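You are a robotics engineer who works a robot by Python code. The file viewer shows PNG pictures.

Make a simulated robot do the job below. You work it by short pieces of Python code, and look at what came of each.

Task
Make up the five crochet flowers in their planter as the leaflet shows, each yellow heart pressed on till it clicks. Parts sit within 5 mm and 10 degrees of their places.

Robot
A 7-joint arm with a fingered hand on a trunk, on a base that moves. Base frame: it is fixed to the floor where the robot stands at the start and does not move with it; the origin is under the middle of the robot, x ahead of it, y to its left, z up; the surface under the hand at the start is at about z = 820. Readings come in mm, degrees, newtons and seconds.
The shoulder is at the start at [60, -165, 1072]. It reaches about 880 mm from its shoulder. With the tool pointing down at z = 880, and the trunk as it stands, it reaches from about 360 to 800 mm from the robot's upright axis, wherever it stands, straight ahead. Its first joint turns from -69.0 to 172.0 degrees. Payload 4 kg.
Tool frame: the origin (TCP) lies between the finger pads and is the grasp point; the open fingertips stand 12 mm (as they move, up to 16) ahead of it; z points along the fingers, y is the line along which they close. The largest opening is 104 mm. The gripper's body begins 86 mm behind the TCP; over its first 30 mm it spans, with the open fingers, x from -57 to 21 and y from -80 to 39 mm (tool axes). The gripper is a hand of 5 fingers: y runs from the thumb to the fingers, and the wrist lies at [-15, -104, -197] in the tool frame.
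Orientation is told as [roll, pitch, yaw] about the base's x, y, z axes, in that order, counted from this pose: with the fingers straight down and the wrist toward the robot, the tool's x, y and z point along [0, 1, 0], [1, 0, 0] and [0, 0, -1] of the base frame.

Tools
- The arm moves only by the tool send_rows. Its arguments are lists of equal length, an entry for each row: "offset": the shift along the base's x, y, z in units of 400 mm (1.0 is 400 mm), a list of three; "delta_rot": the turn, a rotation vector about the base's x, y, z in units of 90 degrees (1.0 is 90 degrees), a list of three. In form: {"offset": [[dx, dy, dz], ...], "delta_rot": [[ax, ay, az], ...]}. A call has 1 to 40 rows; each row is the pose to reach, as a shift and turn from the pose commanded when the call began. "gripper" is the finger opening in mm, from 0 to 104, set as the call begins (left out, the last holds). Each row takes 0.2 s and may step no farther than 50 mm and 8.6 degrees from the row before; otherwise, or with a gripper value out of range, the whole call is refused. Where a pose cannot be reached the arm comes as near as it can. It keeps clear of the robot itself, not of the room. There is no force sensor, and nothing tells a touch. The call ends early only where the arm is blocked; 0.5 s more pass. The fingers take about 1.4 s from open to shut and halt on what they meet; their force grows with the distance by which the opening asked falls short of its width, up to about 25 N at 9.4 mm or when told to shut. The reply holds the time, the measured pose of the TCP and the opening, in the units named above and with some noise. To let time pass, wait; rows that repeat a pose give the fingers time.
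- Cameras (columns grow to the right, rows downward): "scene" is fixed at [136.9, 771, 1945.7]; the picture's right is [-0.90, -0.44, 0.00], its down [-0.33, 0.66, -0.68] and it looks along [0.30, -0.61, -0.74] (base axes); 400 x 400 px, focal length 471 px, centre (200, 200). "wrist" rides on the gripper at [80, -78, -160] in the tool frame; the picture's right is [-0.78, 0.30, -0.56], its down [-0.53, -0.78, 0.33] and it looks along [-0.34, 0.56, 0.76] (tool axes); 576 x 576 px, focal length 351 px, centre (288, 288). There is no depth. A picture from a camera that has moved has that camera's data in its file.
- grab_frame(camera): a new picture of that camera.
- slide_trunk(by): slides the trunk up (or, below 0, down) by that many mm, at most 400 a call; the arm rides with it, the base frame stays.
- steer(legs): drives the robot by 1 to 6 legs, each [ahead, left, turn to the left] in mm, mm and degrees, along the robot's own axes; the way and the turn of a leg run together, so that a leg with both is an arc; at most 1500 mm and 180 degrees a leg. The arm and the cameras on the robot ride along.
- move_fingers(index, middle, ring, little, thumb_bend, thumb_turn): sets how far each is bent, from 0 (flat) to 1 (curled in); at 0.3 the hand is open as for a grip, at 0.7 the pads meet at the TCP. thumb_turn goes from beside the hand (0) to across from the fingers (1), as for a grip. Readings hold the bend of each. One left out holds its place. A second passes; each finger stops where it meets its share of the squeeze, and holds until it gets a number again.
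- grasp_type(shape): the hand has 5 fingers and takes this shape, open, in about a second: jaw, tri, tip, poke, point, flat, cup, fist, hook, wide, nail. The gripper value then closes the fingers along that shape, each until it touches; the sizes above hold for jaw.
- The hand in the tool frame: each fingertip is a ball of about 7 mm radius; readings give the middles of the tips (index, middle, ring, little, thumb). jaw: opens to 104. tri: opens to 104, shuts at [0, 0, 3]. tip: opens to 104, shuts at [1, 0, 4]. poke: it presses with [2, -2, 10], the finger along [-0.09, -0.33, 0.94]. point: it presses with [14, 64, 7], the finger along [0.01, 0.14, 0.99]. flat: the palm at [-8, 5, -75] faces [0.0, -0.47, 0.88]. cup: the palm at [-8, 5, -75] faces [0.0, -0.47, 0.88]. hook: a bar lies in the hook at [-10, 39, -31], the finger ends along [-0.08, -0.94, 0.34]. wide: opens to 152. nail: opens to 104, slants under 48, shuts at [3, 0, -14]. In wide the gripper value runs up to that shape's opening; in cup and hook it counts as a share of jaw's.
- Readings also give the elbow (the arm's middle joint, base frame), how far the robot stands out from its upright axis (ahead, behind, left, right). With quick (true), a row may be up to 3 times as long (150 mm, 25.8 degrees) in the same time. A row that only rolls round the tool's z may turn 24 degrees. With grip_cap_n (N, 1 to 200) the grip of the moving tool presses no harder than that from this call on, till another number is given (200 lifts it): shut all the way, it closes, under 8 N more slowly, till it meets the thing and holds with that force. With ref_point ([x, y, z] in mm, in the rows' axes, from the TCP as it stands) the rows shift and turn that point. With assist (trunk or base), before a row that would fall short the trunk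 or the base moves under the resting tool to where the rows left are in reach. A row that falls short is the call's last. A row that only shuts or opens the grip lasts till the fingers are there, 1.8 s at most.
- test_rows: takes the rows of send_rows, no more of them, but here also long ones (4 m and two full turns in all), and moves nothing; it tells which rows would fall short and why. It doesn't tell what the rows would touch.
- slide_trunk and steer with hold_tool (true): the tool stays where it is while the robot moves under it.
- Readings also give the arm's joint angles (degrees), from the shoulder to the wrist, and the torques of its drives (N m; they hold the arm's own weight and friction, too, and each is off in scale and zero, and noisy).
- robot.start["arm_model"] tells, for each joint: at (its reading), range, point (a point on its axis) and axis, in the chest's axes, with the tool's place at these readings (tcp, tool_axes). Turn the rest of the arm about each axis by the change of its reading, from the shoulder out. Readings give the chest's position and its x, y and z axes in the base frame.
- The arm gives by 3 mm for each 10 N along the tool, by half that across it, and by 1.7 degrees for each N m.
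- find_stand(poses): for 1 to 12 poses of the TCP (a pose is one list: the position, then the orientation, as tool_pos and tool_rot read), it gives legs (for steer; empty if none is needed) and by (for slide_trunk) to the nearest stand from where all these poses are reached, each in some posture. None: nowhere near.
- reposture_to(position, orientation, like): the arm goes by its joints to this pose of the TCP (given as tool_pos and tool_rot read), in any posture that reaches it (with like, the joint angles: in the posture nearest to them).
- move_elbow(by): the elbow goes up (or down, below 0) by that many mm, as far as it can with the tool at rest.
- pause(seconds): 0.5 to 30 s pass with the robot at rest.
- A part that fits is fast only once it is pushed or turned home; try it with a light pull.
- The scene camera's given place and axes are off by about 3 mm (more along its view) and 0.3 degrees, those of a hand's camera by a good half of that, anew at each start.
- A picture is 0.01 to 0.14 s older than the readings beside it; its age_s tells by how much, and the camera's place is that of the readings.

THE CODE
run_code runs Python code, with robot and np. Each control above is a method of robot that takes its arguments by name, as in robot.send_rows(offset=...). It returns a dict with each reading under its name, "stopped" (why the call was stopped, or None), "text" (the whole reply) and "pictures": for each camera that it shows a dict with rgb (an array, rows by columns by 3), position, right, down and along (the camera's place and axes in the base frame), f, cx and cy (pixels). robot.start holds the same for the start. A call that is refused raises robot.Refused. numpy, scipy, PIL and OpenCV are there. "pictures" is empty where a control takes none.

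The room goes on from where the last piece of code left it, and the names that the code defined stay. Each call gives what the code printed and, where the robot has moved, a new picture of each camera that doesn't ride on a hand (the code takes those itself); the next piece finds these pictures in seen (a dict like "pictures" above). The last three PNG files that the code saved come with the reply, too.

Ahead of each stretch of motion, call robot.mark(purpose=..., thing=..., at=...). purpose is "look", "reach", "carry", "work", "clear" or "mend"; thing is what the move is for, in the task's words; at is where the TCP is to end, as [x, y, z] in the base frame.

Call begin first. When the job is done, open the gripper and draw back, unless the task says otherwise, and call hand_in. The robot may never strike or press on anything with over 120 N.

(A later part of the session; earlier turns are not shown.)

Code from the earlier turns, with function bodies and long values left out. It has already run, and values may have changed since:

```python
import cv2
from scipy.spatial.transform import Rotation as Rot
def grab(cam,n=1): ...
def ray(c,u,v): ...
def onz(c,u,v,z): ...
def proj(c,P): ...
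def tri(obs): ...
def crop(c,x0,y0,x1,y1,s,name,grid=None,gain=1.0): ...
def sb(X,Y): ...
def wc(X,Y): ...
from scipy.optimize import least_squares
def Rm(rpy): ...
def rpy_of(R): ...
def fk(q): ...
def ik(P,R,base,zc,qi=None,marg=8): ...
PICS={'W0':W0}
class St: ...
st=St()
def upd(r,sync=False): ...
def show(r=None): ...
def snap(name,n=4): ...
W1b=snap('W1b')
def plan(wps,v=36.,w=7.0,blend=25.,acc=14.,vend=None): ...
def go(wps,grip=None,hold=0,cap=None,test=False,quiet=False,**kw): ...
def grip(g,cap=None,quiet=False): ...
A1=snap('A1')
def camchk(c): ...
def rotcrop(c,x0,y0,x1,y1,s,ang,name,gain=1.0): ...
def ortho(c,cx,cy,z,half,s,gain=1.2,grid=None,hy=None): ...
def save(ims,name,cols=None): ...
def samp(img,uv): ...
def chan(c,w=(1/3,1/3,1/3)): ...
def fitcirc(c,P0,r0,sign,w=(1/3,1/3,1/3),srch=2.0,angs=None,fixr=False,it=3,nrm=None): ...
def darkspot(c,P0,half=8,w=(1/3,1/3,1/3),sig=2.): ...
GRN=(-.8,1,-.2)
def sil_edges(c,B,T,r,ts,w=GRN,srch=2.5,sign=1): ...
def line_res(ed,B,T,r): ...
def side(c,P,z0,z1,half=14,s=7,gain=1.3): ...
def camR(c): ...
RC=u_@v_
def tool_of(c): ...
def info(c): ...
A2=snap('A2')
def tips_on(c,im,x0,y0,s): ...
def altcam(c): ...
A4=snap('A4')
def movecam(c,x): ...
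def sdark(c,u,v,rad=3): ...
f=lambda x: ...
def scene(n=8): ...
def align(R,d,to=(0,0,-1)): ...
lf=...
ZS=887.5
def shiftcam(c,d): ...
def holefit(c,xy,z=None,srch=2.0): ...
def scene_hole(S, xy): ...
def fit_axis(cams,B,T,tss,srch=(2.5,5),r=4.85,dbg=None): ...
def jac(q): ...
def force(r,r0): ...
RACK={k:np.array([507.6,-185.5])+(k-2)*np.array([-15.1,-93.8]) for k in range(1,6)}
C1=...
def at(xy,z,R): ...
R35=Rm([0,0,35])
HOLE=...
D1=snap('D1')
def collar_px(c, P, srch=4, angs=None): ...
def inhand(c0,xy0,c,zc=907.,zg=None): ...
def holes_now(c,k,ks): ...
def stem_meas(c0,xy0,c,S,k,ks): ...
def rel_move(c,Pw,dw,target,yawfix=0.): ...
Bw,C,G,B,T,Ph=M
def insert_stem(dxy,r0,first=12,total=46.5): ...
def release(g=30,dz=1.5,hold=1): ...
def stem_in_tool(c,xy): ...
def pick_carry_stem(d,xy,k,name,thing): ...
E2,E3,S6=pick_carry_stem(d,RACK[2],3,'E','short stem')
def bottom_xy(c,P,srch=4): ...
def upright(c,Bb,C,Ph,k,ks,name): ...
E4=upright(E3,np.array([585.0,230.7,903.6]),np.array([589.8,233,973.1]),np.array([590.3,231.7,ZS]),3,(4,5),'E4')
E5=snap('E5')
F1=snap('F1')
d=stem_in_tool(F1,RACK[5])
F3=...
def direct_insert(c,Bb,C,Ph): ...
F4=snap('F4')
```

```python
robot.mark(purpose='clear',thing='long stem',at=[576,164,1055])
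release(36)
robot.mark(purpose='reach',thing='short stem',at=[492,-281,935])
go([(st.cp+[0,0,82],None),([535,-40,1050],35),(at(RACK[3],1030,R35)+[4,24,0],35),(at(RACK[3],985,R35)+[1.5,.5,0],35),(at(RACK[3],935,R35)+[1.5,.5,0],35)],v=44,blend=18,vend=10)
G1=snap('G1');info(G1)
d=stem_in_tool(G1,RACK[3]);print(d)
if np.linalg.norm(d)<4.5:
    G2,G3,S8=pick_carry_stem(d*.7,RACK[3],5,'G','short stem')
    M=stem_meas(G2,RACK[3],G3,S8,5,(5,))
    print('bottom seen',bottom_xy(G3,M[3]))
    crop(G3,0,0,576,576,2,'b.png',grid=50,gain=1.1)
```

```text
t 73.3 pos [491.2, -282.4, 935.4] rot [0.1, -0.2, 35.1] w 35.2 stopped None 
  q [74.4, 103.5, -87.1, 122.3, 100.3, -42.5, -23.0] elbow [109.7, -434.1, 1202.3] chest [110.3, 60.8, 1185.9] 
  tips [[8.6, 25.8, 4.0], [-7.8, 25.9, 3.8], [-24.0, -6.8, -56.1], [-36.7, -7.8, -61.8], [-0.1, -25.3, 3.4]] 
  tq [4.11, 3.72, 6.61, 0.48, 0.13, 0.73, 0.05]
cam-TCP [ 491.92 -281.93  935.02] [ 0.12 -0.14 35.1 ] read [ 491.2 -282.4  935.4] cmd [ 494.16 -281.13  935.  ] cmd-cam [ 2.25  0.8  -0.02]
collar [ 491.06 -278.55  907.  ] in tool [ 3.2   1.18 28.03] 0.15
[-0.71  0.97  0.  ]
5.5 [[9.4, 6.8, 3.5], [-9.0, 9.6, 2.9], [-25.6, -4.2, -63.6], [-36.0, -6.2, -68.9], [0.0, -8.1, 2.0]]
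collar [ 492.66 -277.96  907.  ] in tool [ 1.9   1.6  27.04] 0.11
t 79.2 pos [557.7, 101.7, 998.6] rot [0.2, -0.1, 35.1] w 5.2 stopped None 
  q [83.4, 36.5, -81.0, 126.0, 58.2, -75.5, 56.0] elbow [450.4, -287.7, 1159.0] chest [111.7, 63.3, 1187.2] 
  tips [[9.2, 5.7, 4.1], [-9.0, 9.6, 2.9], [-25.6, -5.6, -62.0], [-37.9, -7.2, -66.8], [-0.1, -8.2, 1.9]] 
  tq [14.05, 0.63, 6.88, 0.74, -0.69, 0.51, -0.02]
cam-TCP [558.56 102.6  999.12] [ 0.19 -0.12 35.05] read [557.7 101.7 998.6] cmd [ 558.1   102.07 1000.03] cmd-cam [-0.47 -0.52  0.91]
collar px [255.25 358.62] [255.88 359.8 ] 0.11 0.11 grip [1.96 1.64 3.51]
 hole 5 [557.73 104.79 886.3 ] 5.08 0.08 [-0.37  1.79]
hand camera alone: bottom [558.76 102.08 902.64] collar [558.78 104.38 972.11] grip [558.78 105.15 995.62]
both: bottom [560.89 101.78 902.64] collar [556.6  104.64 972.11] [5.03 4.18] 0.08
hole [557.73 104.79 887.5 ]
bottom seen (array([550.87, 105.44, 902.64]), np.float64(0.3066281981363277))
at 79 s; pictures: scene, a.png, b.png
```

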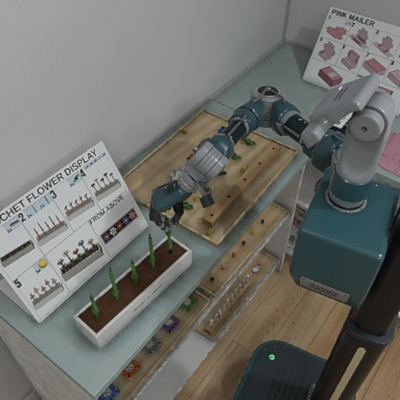

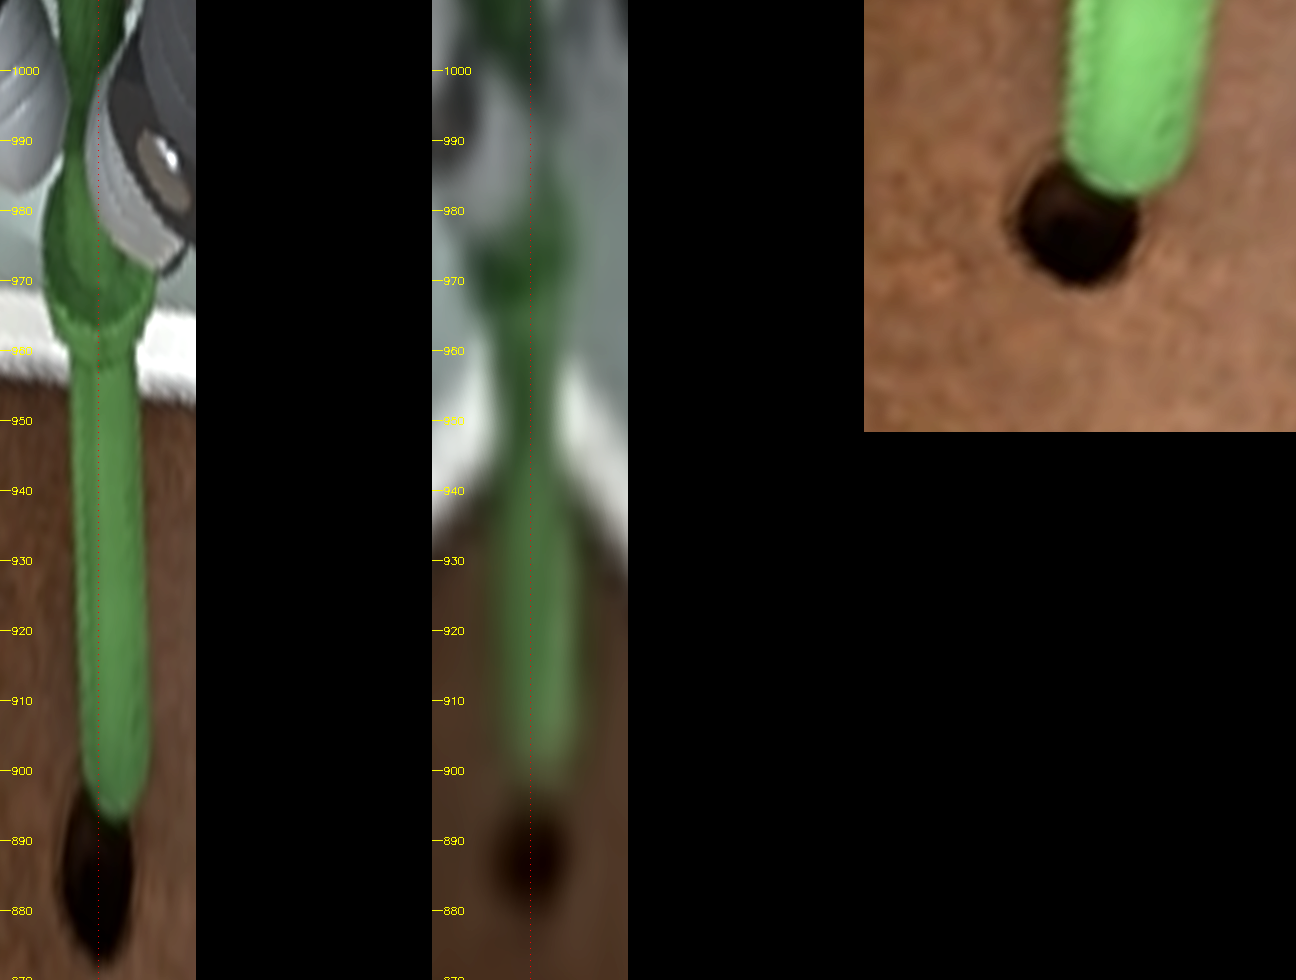

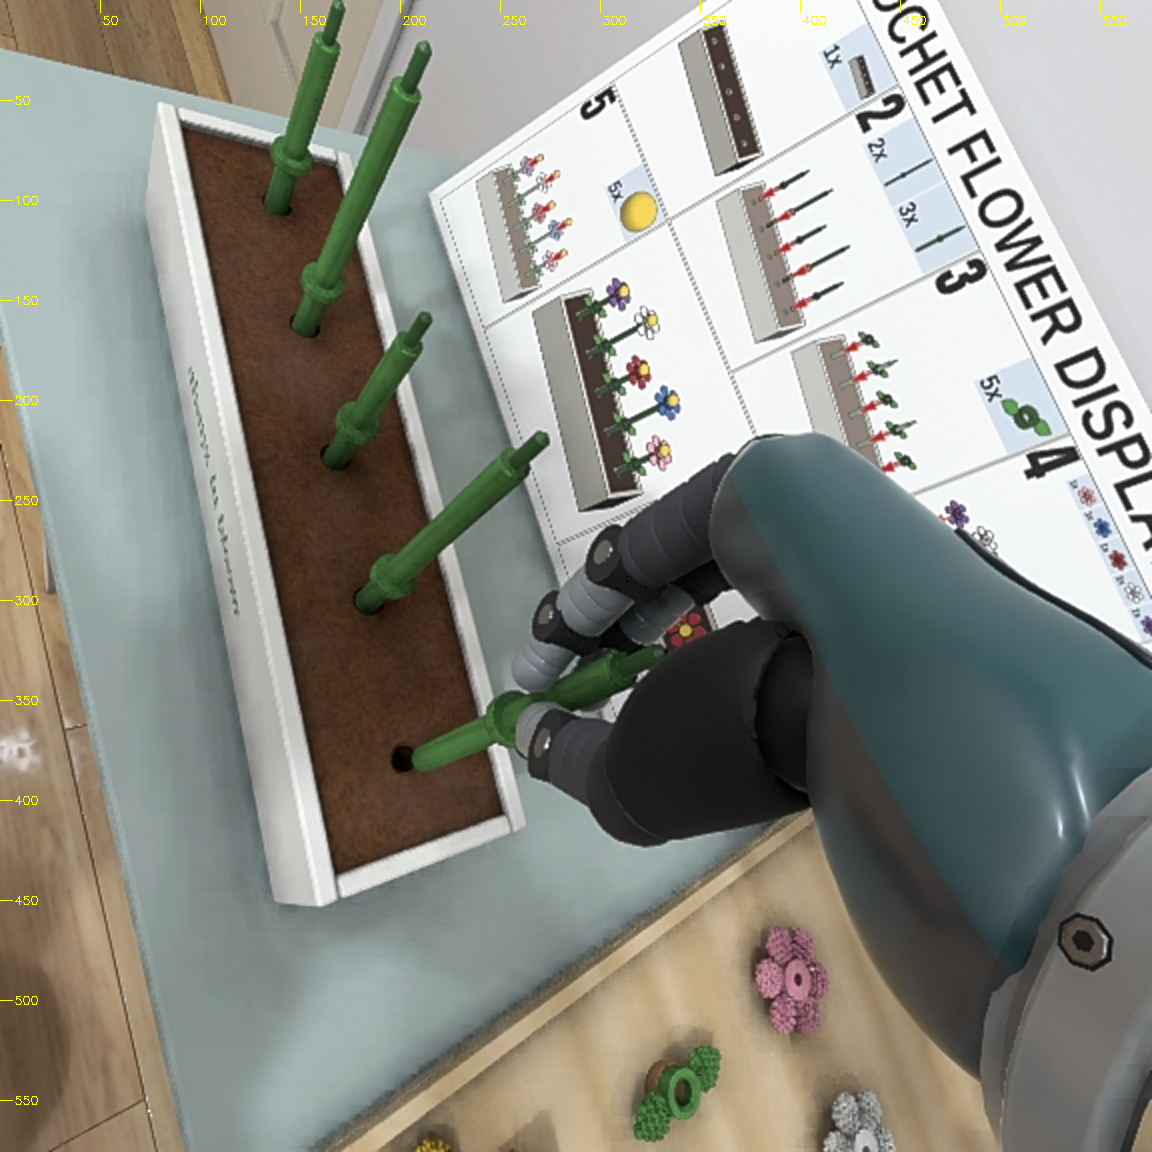

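```python
ok=direct_insert(G3,np.array([558.6,102.0,902.6]),np.array([558.6,104.4,972.1]),np.array([557.7,104.8,ZS]))
G4=snap('G4');info(G4)
print(collar_px(G4,np.r_[HOLE[5],917])[1])
save([crop(c,170,300,350,420,7,'a.png',grid=10,gain=1.6) for c in (G3,G4)],'a.png',1)
crop(G4,0,0,576,576,2,'b.png',grid=50,gain=1.1)
```

```text
F at entry [ 0.19 -0.19 -0.16] [556.2 101.4 977.4]
F at bottom [ 1.08 -0.3   1.82] [556.7 101.6 943.9] 6.3
cam-TCP [557.85 102.61 942.64] [ 1.32 -1.27 35.  ] read [556.7 101.6 943.9] cmd [557.2  101.54 942.39] cmd-cam [-0.65 -1.06 -0.25]
[557.62 104.46 917.  ]
at 82 s; pictures: scene, a.png, b.png
```

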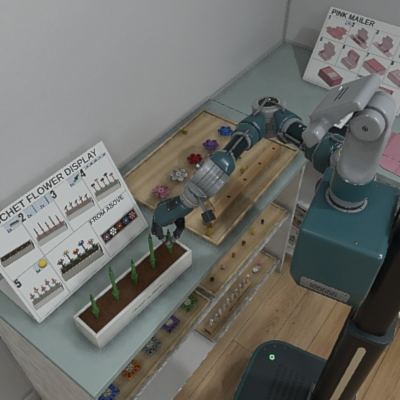

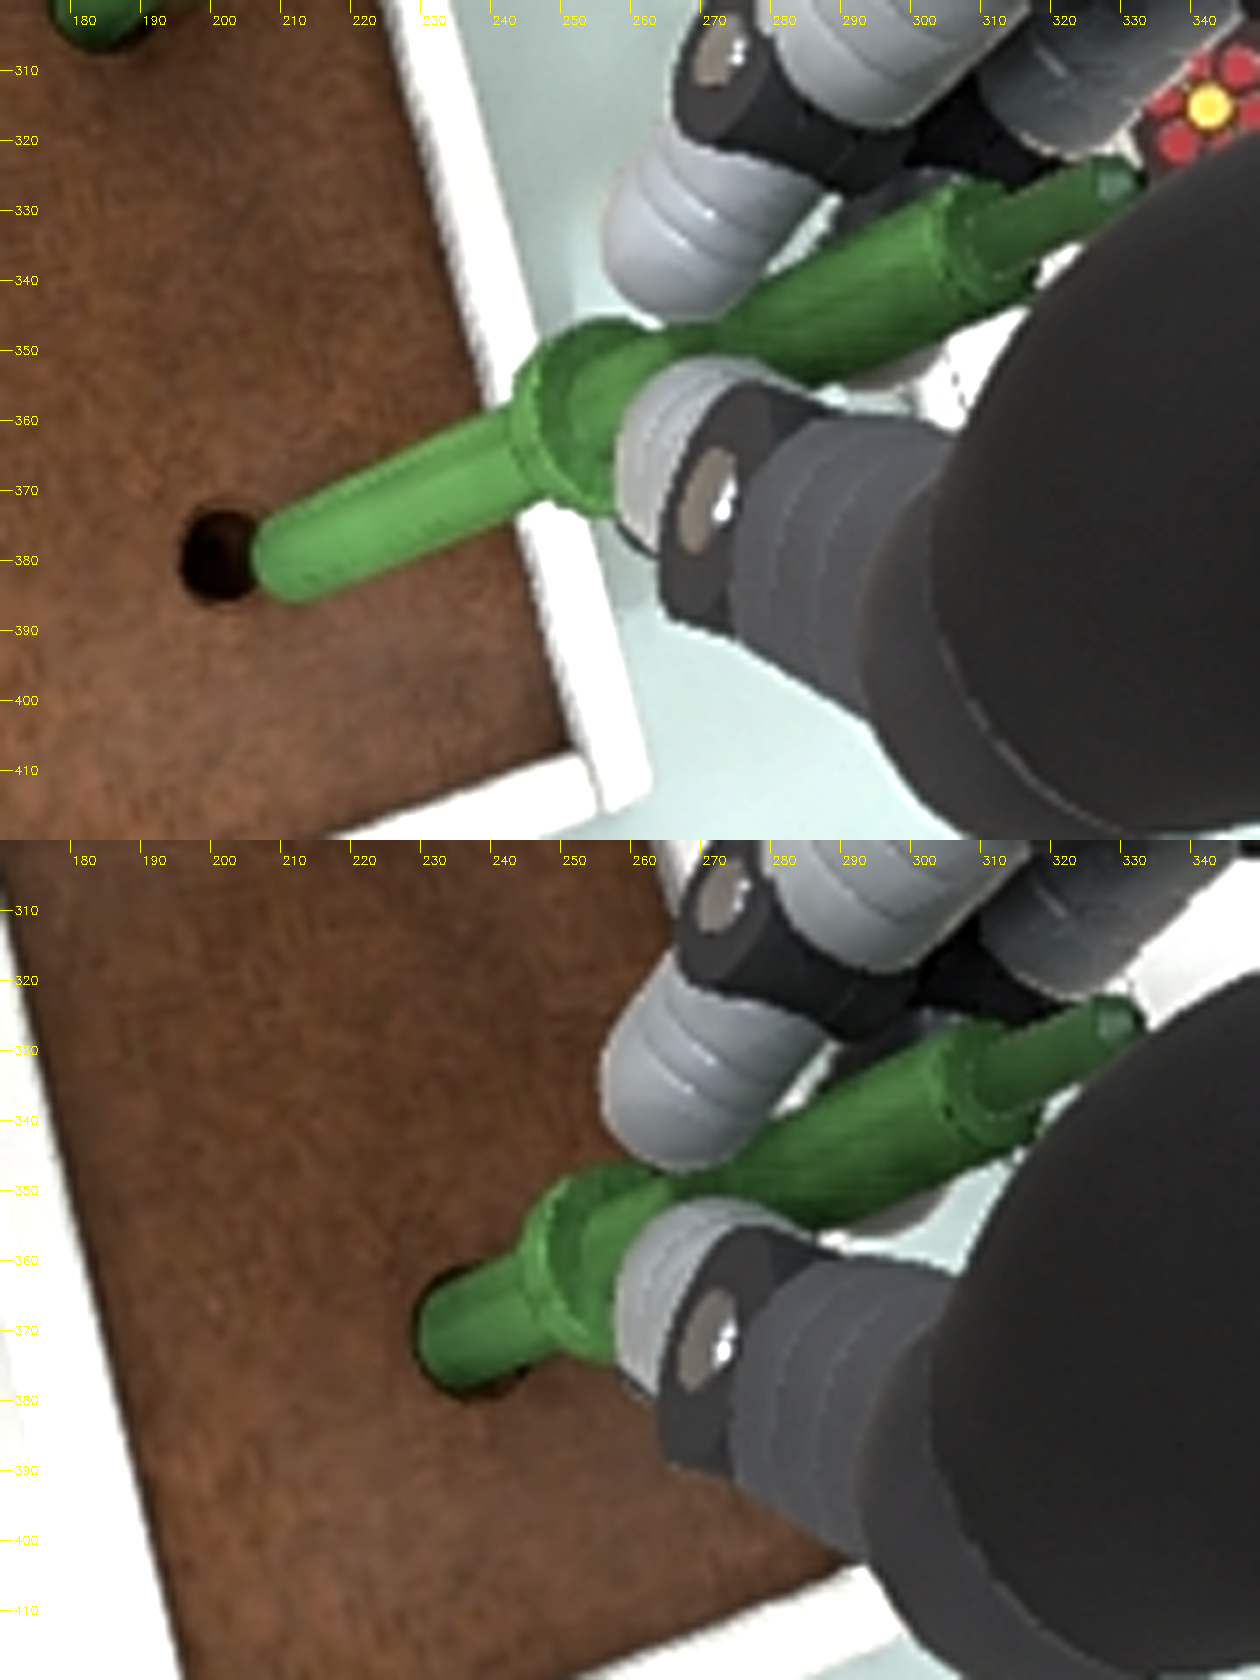

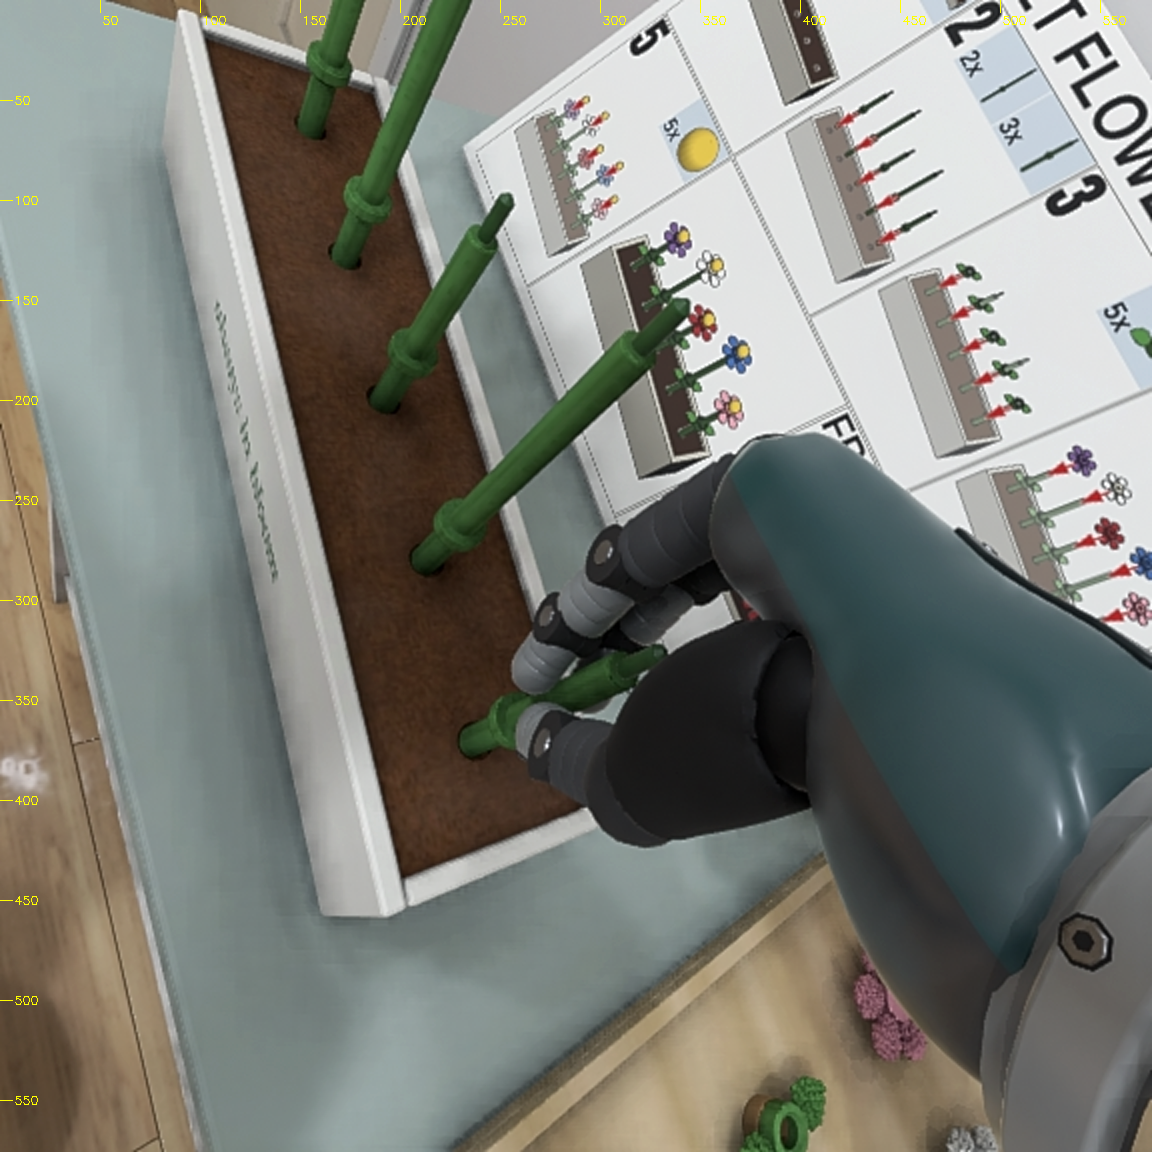

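```python
LP=np.array([l[0] for l in lf]+[tri([(G3,429/2,197/2),(F3,438/2,309/2),(E3,476/2,366/2)])[0],tri([(D1,968/2,240/2),(F3,877/2,32/2),(E3,975/2,82/2)])[0]]);print(LP)
cen=LP.mean(0);_,_,vt=np.linalg.svd(LP-cen);nL=vt[2]*np.sign(vt[2][2]);eU=np.cross([0,0,1],nL);eU/=np.linalg.norm(eU);eU*=-np.sign(eU[1]);eV=np.cross(nL,eU);eV*=np.sign(eV[2]);print(nL,eU,eV,(LP-cen)@nL)
LO=LP[5]
def leaflet(c,u0,u1,v0,v1,s,gain=1.1):
    i,j=np.mgrid[0:int((v1-v0)*s),0:int((u1-u0)*s)]
    X=LO+eU*(u0+(j[...,None]+.5)/s)+eV*(v1-(i[...,None]+.5)/s);uv=(proj(c,X)-.5).astype(np.float32)
    return np.clip(cv2.remap(c['rgb'],uv[...,0],uv[...,1],cv2.INTER_LANCZOS4)*gain,0,255).astype(np.uint8)
save([leaflet(c,0,420,0,300,2.4) for c in (G3,A1)],'a.png',1)
save([leaflet(c,275,415,25,85,9) for c in (E3,D1,A2)],'b.png',1)
ims=[]
for c,k in((W1b,'L1'),(W1b,'L2'),(C1,'L1'),(C1,'L2'),(G4,'L1'),(G3,'L1'),(A4,'L2'),(A1,'L3')):
    ims.append(side(c,G[k] if isinstance(G,dict) else dict(L1=[621.5,-107],L2=[607,-200.7],L3=[592,-294.7])[k],815,875,half=32,s=5.5))
save(ims,'c.png',4)
```

```text
[[ 687.21    7.28  832.34]
 [ 747.32  135.91  883.39]
 [ 742.04  110.45  883.69]
 [ 768.77  181.    905.18]
 [ 813.51   -3.98 1058.54]
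 [ 773.84  419.91  827.6 ]
 [ 921.2   390.03 1088.22]]
[-0.85  0.19  0.49] [-0.22 -0.98  0.  ] [ 0.48 -0.11  0.87] [ 0.46 -1.42 -1.57 -0.49  2.    2.   -0.96]
at 82 s; pictures: a.png, b.png, c.png
```

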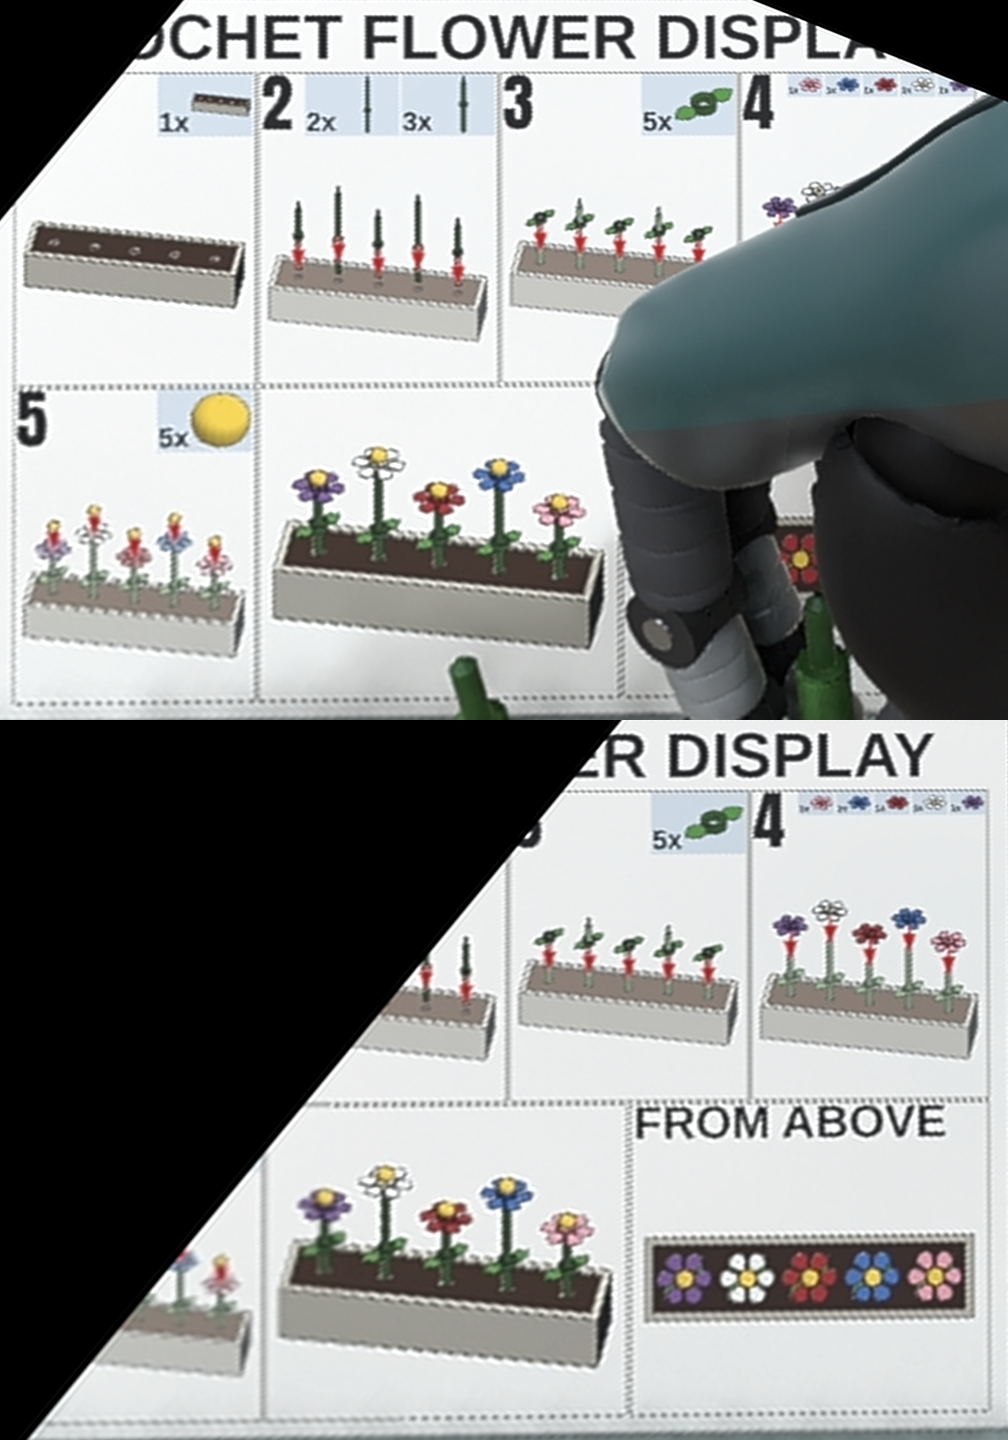

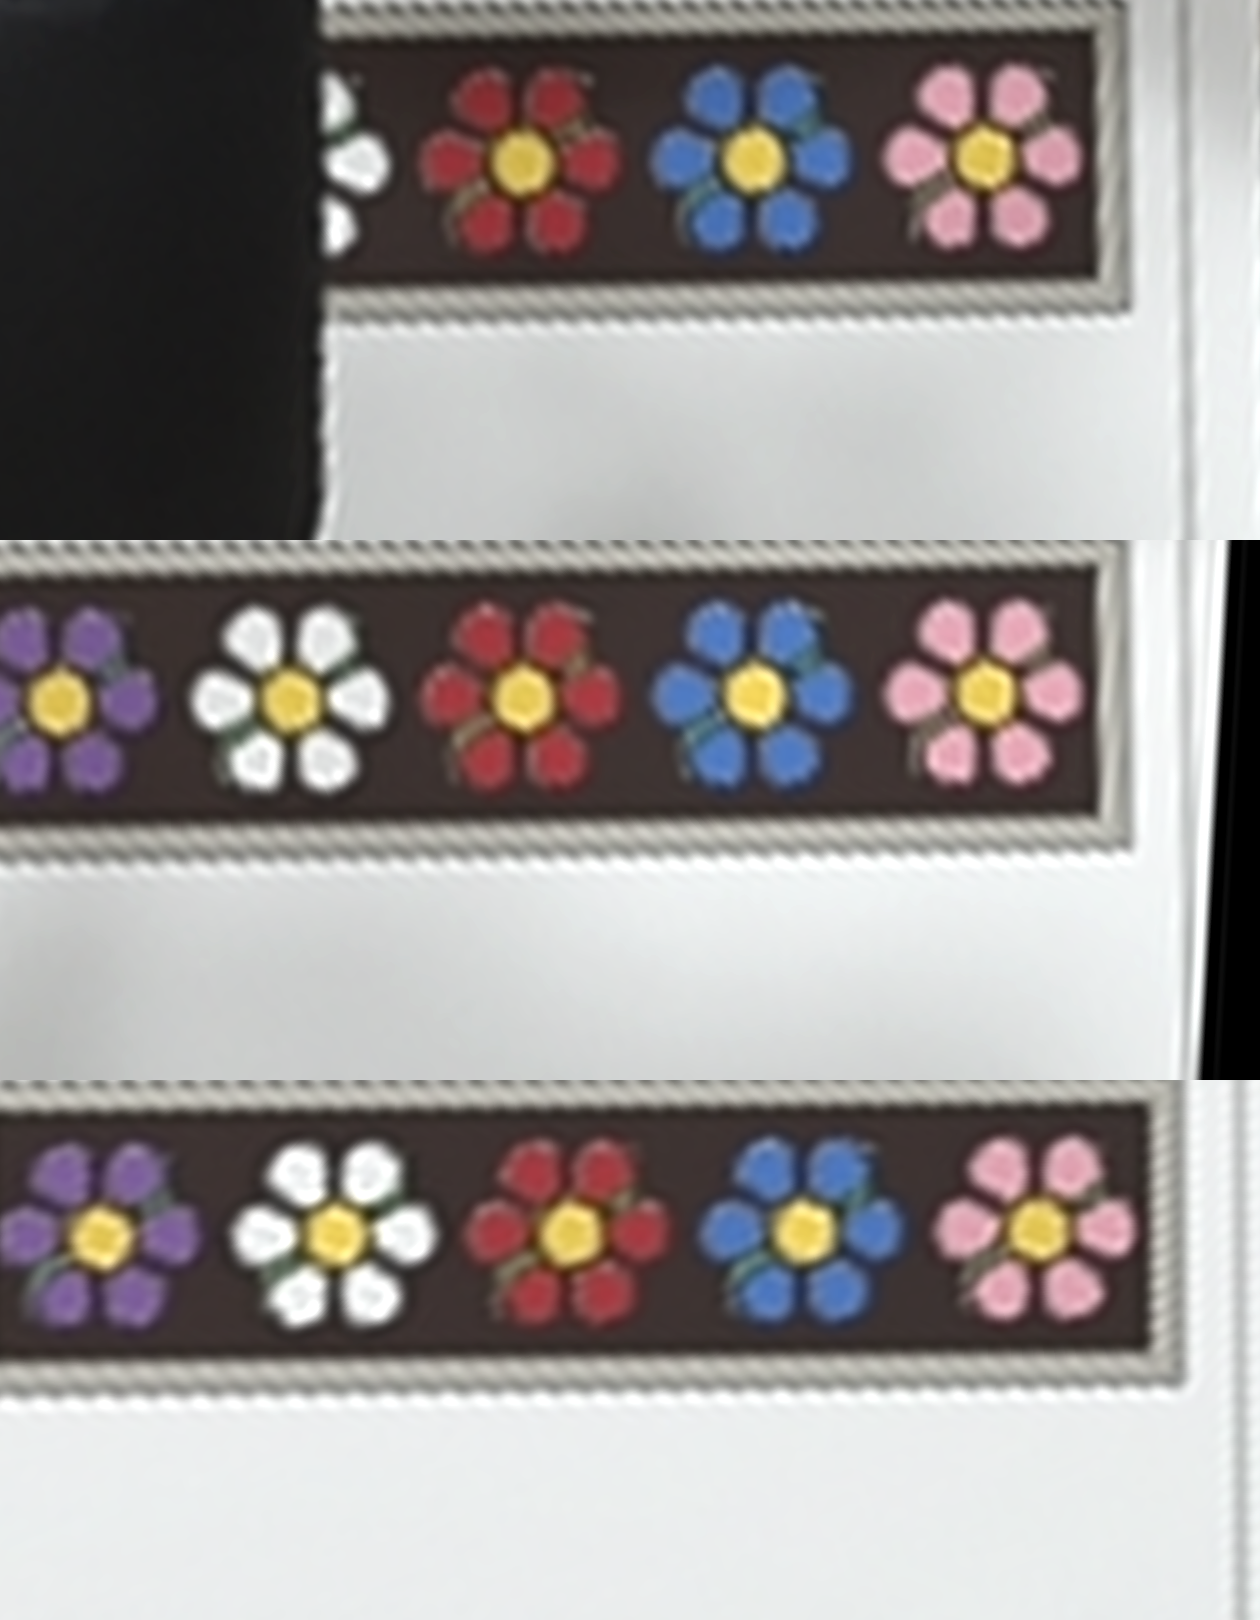

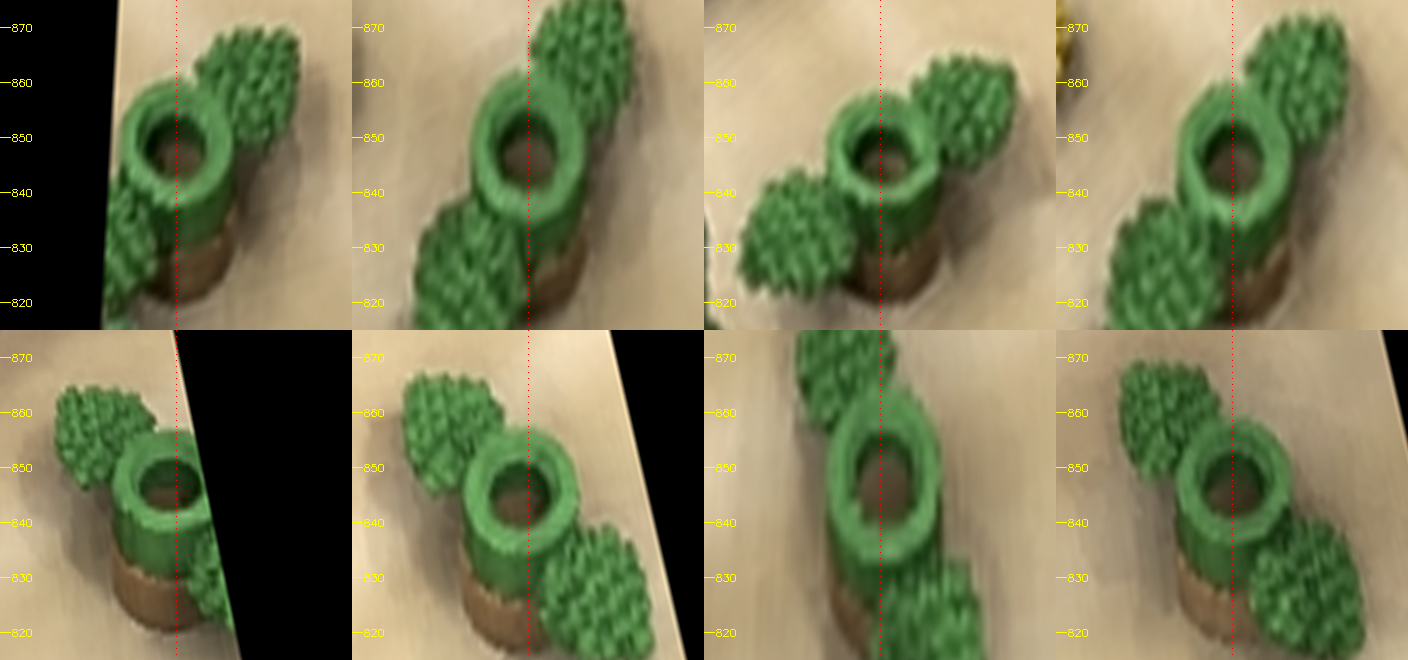

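```python
LEAF={k:np.array([606.8,-200.8])+(k-2)*np.array([-15.1,-93.8]) for k in range(1,6)}
YL=80.85;RL=Rm([0,0,YL]);OFF=np.array([2.3,1.8,0.])
robot.mark(purpose='clear',thing='short stem',at=[557,101,1015])
release(34)
robot.mark(purpose='reach',thing='leaves',at=[623,-109,847])
w=[(st.cp+[0,0,72],None),([585,0,1000],55),(at(LEAF[1],920,RL)+[-2,10,0],YL),(at(LEAF[1],872,RL),YL)]
go(w,v=40,blend=18,vend=10)
L1a=snap('L1a');info(L1a)
crop(L1a,0,0,576,576,2,'a.png',grid=50,gain=1.1)
ZL=847.3
def ringfit(c,xy,z=ZL):
    P=darkspot(c,np.r_[xy,z-1],sig=3.5,half=7)
    P,r,e=fitcirc(c,P,5.8,1,w=(0,1,0),srch=1.5)
    Po,ro,eo=fitcirc(c,np.r_[P[:2],z],10.2,-1,w=GRN,srch=1.2)
    return P,r,e,Po,ro,eo
print(ringfit(L1a,LEAF[1]))
save(ortho(L1a,*LEAF[1],ZL,45,10,grid=10,gain=1.4),'b.png')
```

```text
t 85.8 pos [621.4, -110.4, 871.2] rot [0.1, -0.2, 80.8] w 34.5 stopped None 
  q [67.3, 58.7, -78.6, 94.5, 107.8, -58.7, -55.8] elbow [349.3, -378.6, 1115.7] chest [112.3, 61.6, 1185.8] 
  tips [[8.6, 23.9, 3.5], [-9.0, 23.2, 3.2], [-24.4, -6.6, -55.3], [-36.1, -7.7, -61.2], [-0.8, -25.3, 1.9]] 
  tq [13.6, 3.03, 7.44, 1.85, 0.44, 0.48, 0.07]
cam-TCP [ 621.87 -109.22  871.38] [ 0.26 -0.19 80.73] read [ 621.4 -110.4  871.2] cmd [ 623.88 -109.14  872.  ] cmd-cam [2.02 0.07 0.62]
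(array([ 618.37, -108.45,  846.3 ]), np.float64(6.057080706071204), np.float64(0.15545481842137196), array([ 618.98, -108.4 ,  847.3 ]), np.float64(10.3868995355218), np.float64(0.0603485621575528))
at 86 s; pictures: scene, a.png, b.png
```

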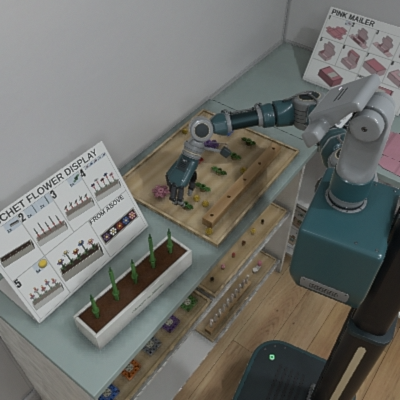

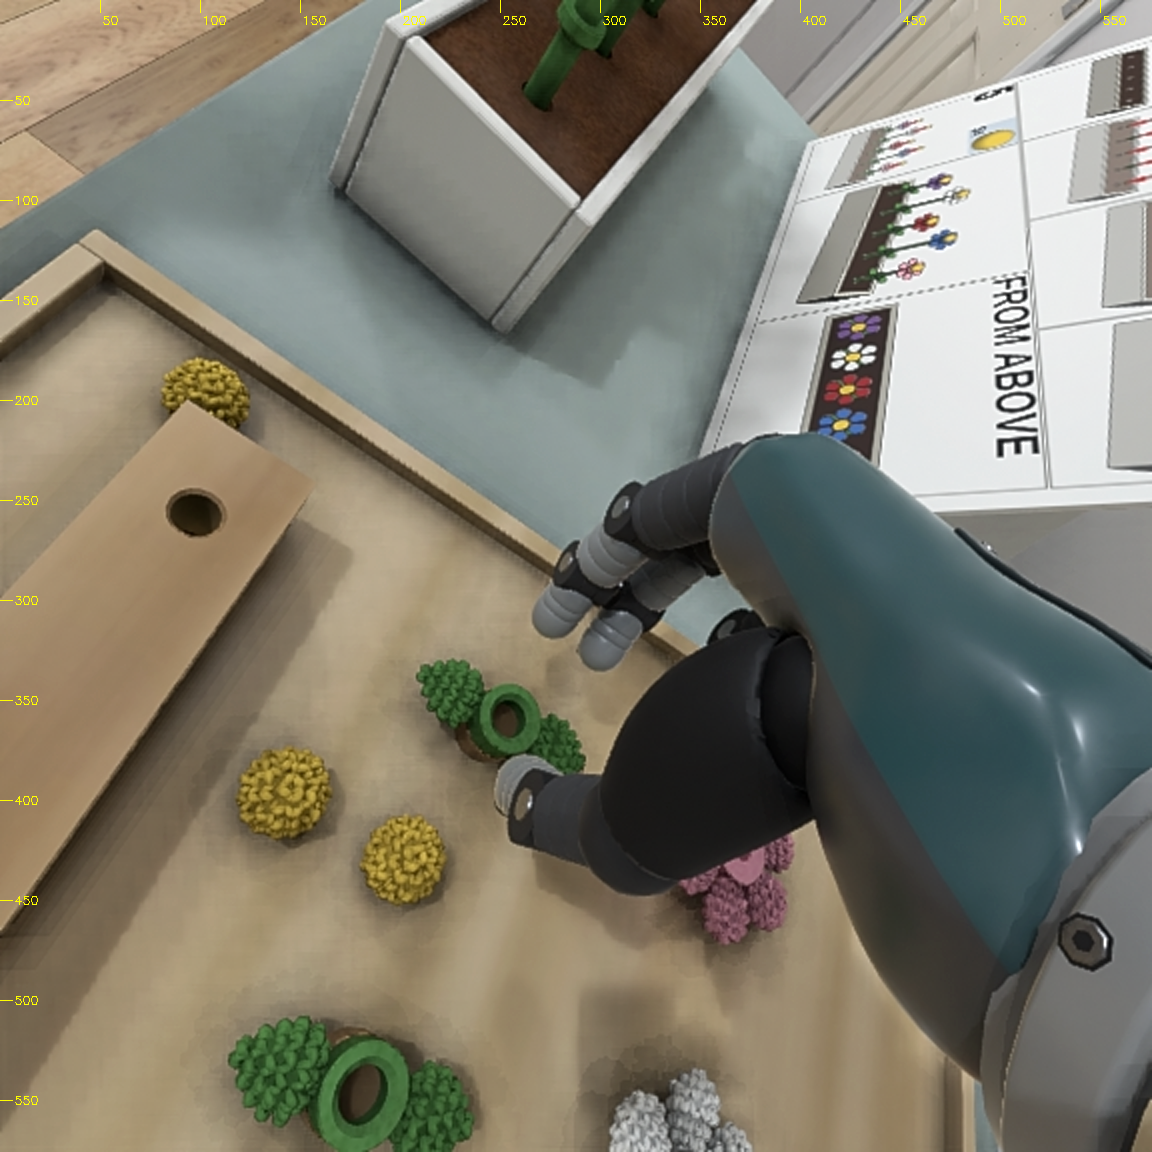

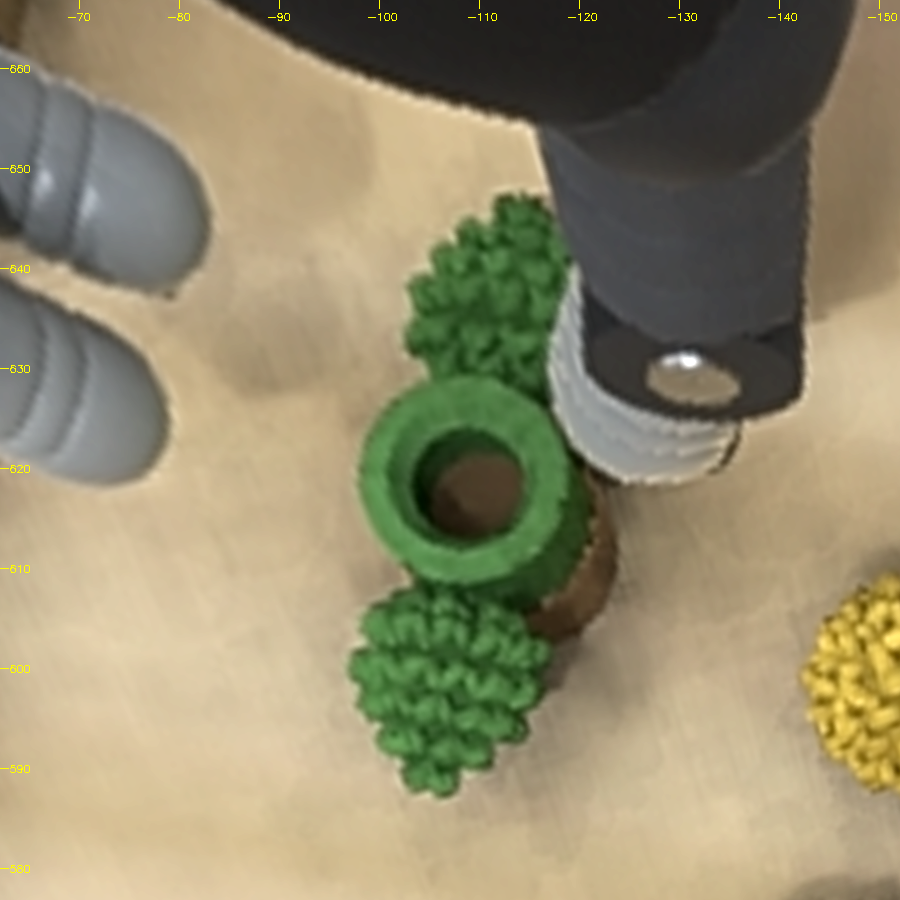

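```python
PET=dict(pink=np.array([721.6,-122.5]),white=np.array([706.5,-216.3]),red=np.array([691.4,-310.2]),purple=np.array([676.2,-404.1]),blue=np.array([661.1,-497.9]))
def inview(c,P,m=14):
    if (np.array(P)-c['position'])@c['along']<20: return False
    uv=proj(c,P);return uv.min()>m and uv.max()<576-m
def feats(c,leaves=(1,2,3,4,5),pets=PET.keys(),rack=(),holes=()):
    o={}
    for k in leaves:
        if not inview(c,np.r_[LEAF[k],ZL],22):continue
        try: P,r,e,Po,ro,eo=ringfit(c,LEAF[k])
        except Exception: continue
        if 5.3<r<6.6 and e<.3 and abs(ro-10.3)<.5 and eo<.25 and np.linalg.norm(Po[:2]-LEAF[k])<5: o['L%d'%k]=proj(c,Po)
    for k in pets:
        if not inview(c,np.r_[PET[k],847],22):continue
        P=darkspot(c,np.r_[PET[k],847],sig=2,half=6);P,r,e=fitcirc(c,P,2.9,1,srch=1.2)
        if 2.5<r<3.3 and e<.2 and np.linalg.norm(P[:2]-PET[k])<5: o[k]=proj(c,P)
    for k in rack:
        if not inview(c,np.r_[RACK[k],861]):continue
        P=darkspot(c,np.r_[RACK[k],861],sig=3,half=7);P,r,e=fitcirc(c,P,5.7,1,srch=1.5)
        if 5<r<6.4 and e<.25 and np.linalg.norm(P[:2]-RACK[k])<5: o['R%d'%k]=proj(c,P)
    for k in holes:
        if not inview(c,np.r_[HOLE[k],ZS]):continue
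        P,r,e=holefit(c,HOLE[k])
        if 5<r<5.5 and e<.22 and np.linalg.norm(P[:2]-HOLE[k])<5: o['H%d'%k]=proj(c,P)
    return o
FE={}
for n in ['W0','W1b','A1','A2','A4','C1','C2','E1','F1','G1','F3','G3','L1a']:
    c=PICS.get(n,globals().get(n));PICS[n]=c
    rk={'W0':(),'W1b':(),'A1':(),'A2':(),'A4':(1,),'C1':(1,),'C2':(1,),'E1':(1,4),'F1':(1,2,4),'G1':(1,2,4,5)}.get(n,(1,2,3,4,5))
    hs={'F3':(5,),'G3':(5,),'L1a':()}.get(n,(3,4,5) if n[0] in 'AW' else (4,5))
    FE[n]=feats(c,rack=rk,holes=hs);print(n,list(FE[n]))
P0={**{'L%d'%k:np.r_[LEAF[k],ZL] for k in LEAF},**{k:np.r_[PET[k],847] for k in PET},**{'R%d'%k:np.r_[RACK[k],861] for k in RACK},**{'H%d'%k:np.r_[HOLE[k],ZS-1.2] for k in HOLE}}
def hecam(c,h,x=np.zeros(6)):
    p,R=tool_of(c);d=dict(c);M=Rot.from_rotvec(np.radians(x[3:])).as_matrix()@R@Rot.from_rotvec(np.radians(h[3:6])).as_matrix()@RC
    d['position']=c['position']+R@h[:3]+x[:3];d['right'],d['down'],d['along']=M.T
    if len(h)>6:d['f']=c['f']*(1+h[6]/100)
    return d
def BA(FE):
    names=list(FE);ks=sorted({k for n in names for k in FE[n]});
    def un(x): return x[:7],x[7:7+6*len(names)].reshape(-1,6),x[7+6*len(names):].reshape(-1,3)
    def f(x):
        h,X,Pp=un(x);r=[]
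        for i,n in enumerate(names):
            c=hecam(PICS[n],h,X[i])
            for k,uv in FE[n].items(): r.append((proj(c,P0[k]+Pp[ks.index(k)])-uv)/.25)
        return np.r_[np.concatenate(r),h[:3]/1.8,h[3:6]/.2,h[6]/.1,(X[:,:3]/.7).ravel(),(X[:,3:]/.06).ravel(),(Pp/8).ravel()]
    s=least_squares(f,np.zeros(7+6*len(names)+3*len(ks)),loss='soft_l1');h,X,Pp=un(s.x)
    cov=np.linalg.inv(s.jac.T@s.jac);print('h',h,'sd',np.sqrt(np.diag(cov))[:7])
    for n,x in zip(names,X):print(n,x)
    for k,p in zip(ks,Pp):print(k,P0[k]+p)
    nobs=2*sum(len(v) for v in FE.values());print('rms px',np.sqrt(np.mean(s.fun[:nobs]**2))*.25,np.abs(s.fun[:nobs]).max()*.25)
    return h,dict(zip(names,X)),{k:P0[k]+p for k,p in zip(ks,Pp)}
HE,XB,MAP=BA(FE)
```

```text
W0 ['L2', 'L3', 'white', 'red', 'purple', 'blue']
W1b ['L2', 'L3', 'L4', 'L5', 'pink', 'white', 'red', 'purple']
A1 ['L1', 'L3', 'pink', 'red', 'H5']
A2 ['L1', 'H4', 'H5']
A4 ['L2', 'L3', 'red', 'purple', 'R1', 'H4', 'H5']
C1 ['L1', 'L2', 'L3', 'L4', 'L5', 'pink', 'white', 'purple', 'R1']
C2 ['L1', 'L2', 'L3', 'white', 'R1']
E1 ['L1', 'R1']
F1 ['L2', 'L3', 'L4', 'pink', 'white', 'red', 'R2', 'R4']
G1 ['L1', 'L2', 'L4', 'L5', 'pink', 'white', 'R1', 'R2', 'R4']
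F3 ['pink', 'H5']
G3 ['L1', 'pink', 'H5']
L1a ['L1', 'L2', 'R1']
h [-0.95 -0.55 -0.16 -0.02 -0.06  0.03  0.01] sd [0.99 1.08 1.4  0.1  0.1  0.08 0.1 ]
W0 [ 0.02 -0.11  0.11 -0.   -0.   -0.  ]
W1b [ 0.36 -0.12 -0.62 -0.01  0.01 -0.02]
A1 [ 0.09  0.23 -0.09  0.01 -0.   -0.01]
A2 [-0.79  0.34 -0.03  0.01  0.02  0.01]
A4 [-0.05  0.32 -0.64  0.02  0.02  0.03]
C1 [-0.25 -0.07  0.21 -0.01 -0.    0.02]
C2 [-0.86  0.18  0.26  0.02  0.03  0.  ]
E1 [-0.57 -0.18 -0.11 -0.01  0.01 -0.01]
F1 [ 0.4   0.2   0.19 -0.   -0.02  0.01]
G1 [ 0.06 -0.44  0.26  0.   -0.03 -0.08]
F3 [ 0.24  0.17 -0.09  0.01 -0.    0.  ]
G3 [-0.03 -1.38  0.42 -0.05 -0.01 -0.02]
L1a [ 2.53  0.33 -0.08  0.   -0.02  0.02]
H4 [575.07 166.01 886.15]
H5 [558.34 101.78 886.43]
L1 [ 622.43 -108.75  847.87]
L2 [ 607.4  -202.6   847.61]
L3 [ 592.44 -296.45  847.38]
L4 [ 579.87 -389.82  847.05]
L5 [ 562.6  -484.6   847.06]
R1 [523.26 -93.19 859.94]
R2 [ 508.41 -186.69  859.15]
R4 [ 478.31 -374.42  858.98]
blue [ 661.2  -499.89  847.56]
pink [ 721.04 -124.4   847.72]
purple [ 676.11 -405.94  847.33]
red [ 691.05 -312.27  847.5 ]
white [ 706.72 -218.07  846.86]
rms px 0.08132090256661313 0.4249227395477533
at 86 s; pictures: none, as the robot has not moved
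```

```python
def to_cmd(c,Pw,z,off=None):
    p,R=tool_of(c);t=np.r_[Pw[:2],z]-R@(OFF if off is None else off);t[2]=z;return c['cp']+(t-p)
Po=ringfit(L1a,LEAF[1])[3]
go([(to_cmd(L1a,Po,846.5),None)],v=14,acc=10,vend=5,quiet=True)
L1b=snap('L1b');info(L1b);p,R=tool_of(L1b);Po=ringfit(L1b,LEAF[1])[3];print('ring in tool',R.T@(Po-p))
grip(13,cap=6)
L1c=snap('L1c');p,R=tool_of(L1c);x=ringfit(L1c,LEAF[1]);print(x,'ring in tool',R.T@(x[3]-p))
ims=[]
for c in (L1b,L1c):
    im=crop(c,210,290,350,410,7,'a.png',grid=10,gain=1.5);tips_on(c,im,210,290,7);ims.append(im)
save(ims,'a.png',1)
```

```text
cam-TCP [ 621.41 -108.93  846.71] [ 0.31 -0.11 80.72] read [ 621.5 -107.8  846.9] cmd [ 622.98 -110.47  847.12] cmd-cam [ 1.57 -1.54  0.4 ]
ring in tool [ 5.62 -1.3  -0.56]
t 88.0 pos [621.6, -107.9, 847.2] rot [0.1, -0.2, 80.8] w 17.5 stopped None 
  q [64.7, 57.9, -78.9, 93.2, 107.1, -56.7, -57.4] elbow [348.1, -378.4, 1107.3] chest [112.3, 61.6, 1185.8] 
  tips [[8.0, 13.5, 4.2], [-9.7, 14.7, 3.0], [-25.0, -8.6, -61.3], [-36.0, -8.5, -64.8], [-0.9, -15.5, 2.5]] 
  tq [13.98, 3.88, 7.34, 1.87, 0.52, 0.38, 0.01]
(array([ 620.85, -105.8 ,  846.3 ]), np.float64(6.3943804984862025), np.float64(0.14529443816896354), array([ 621.25, -106.48,  847.3 ]), np.float64(10.48175054984926), np.float64(0.1671947770220515)) ring in tool [ 0.72  2.53 -0.32]
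at 88 s; pictures: scene, a.png
```

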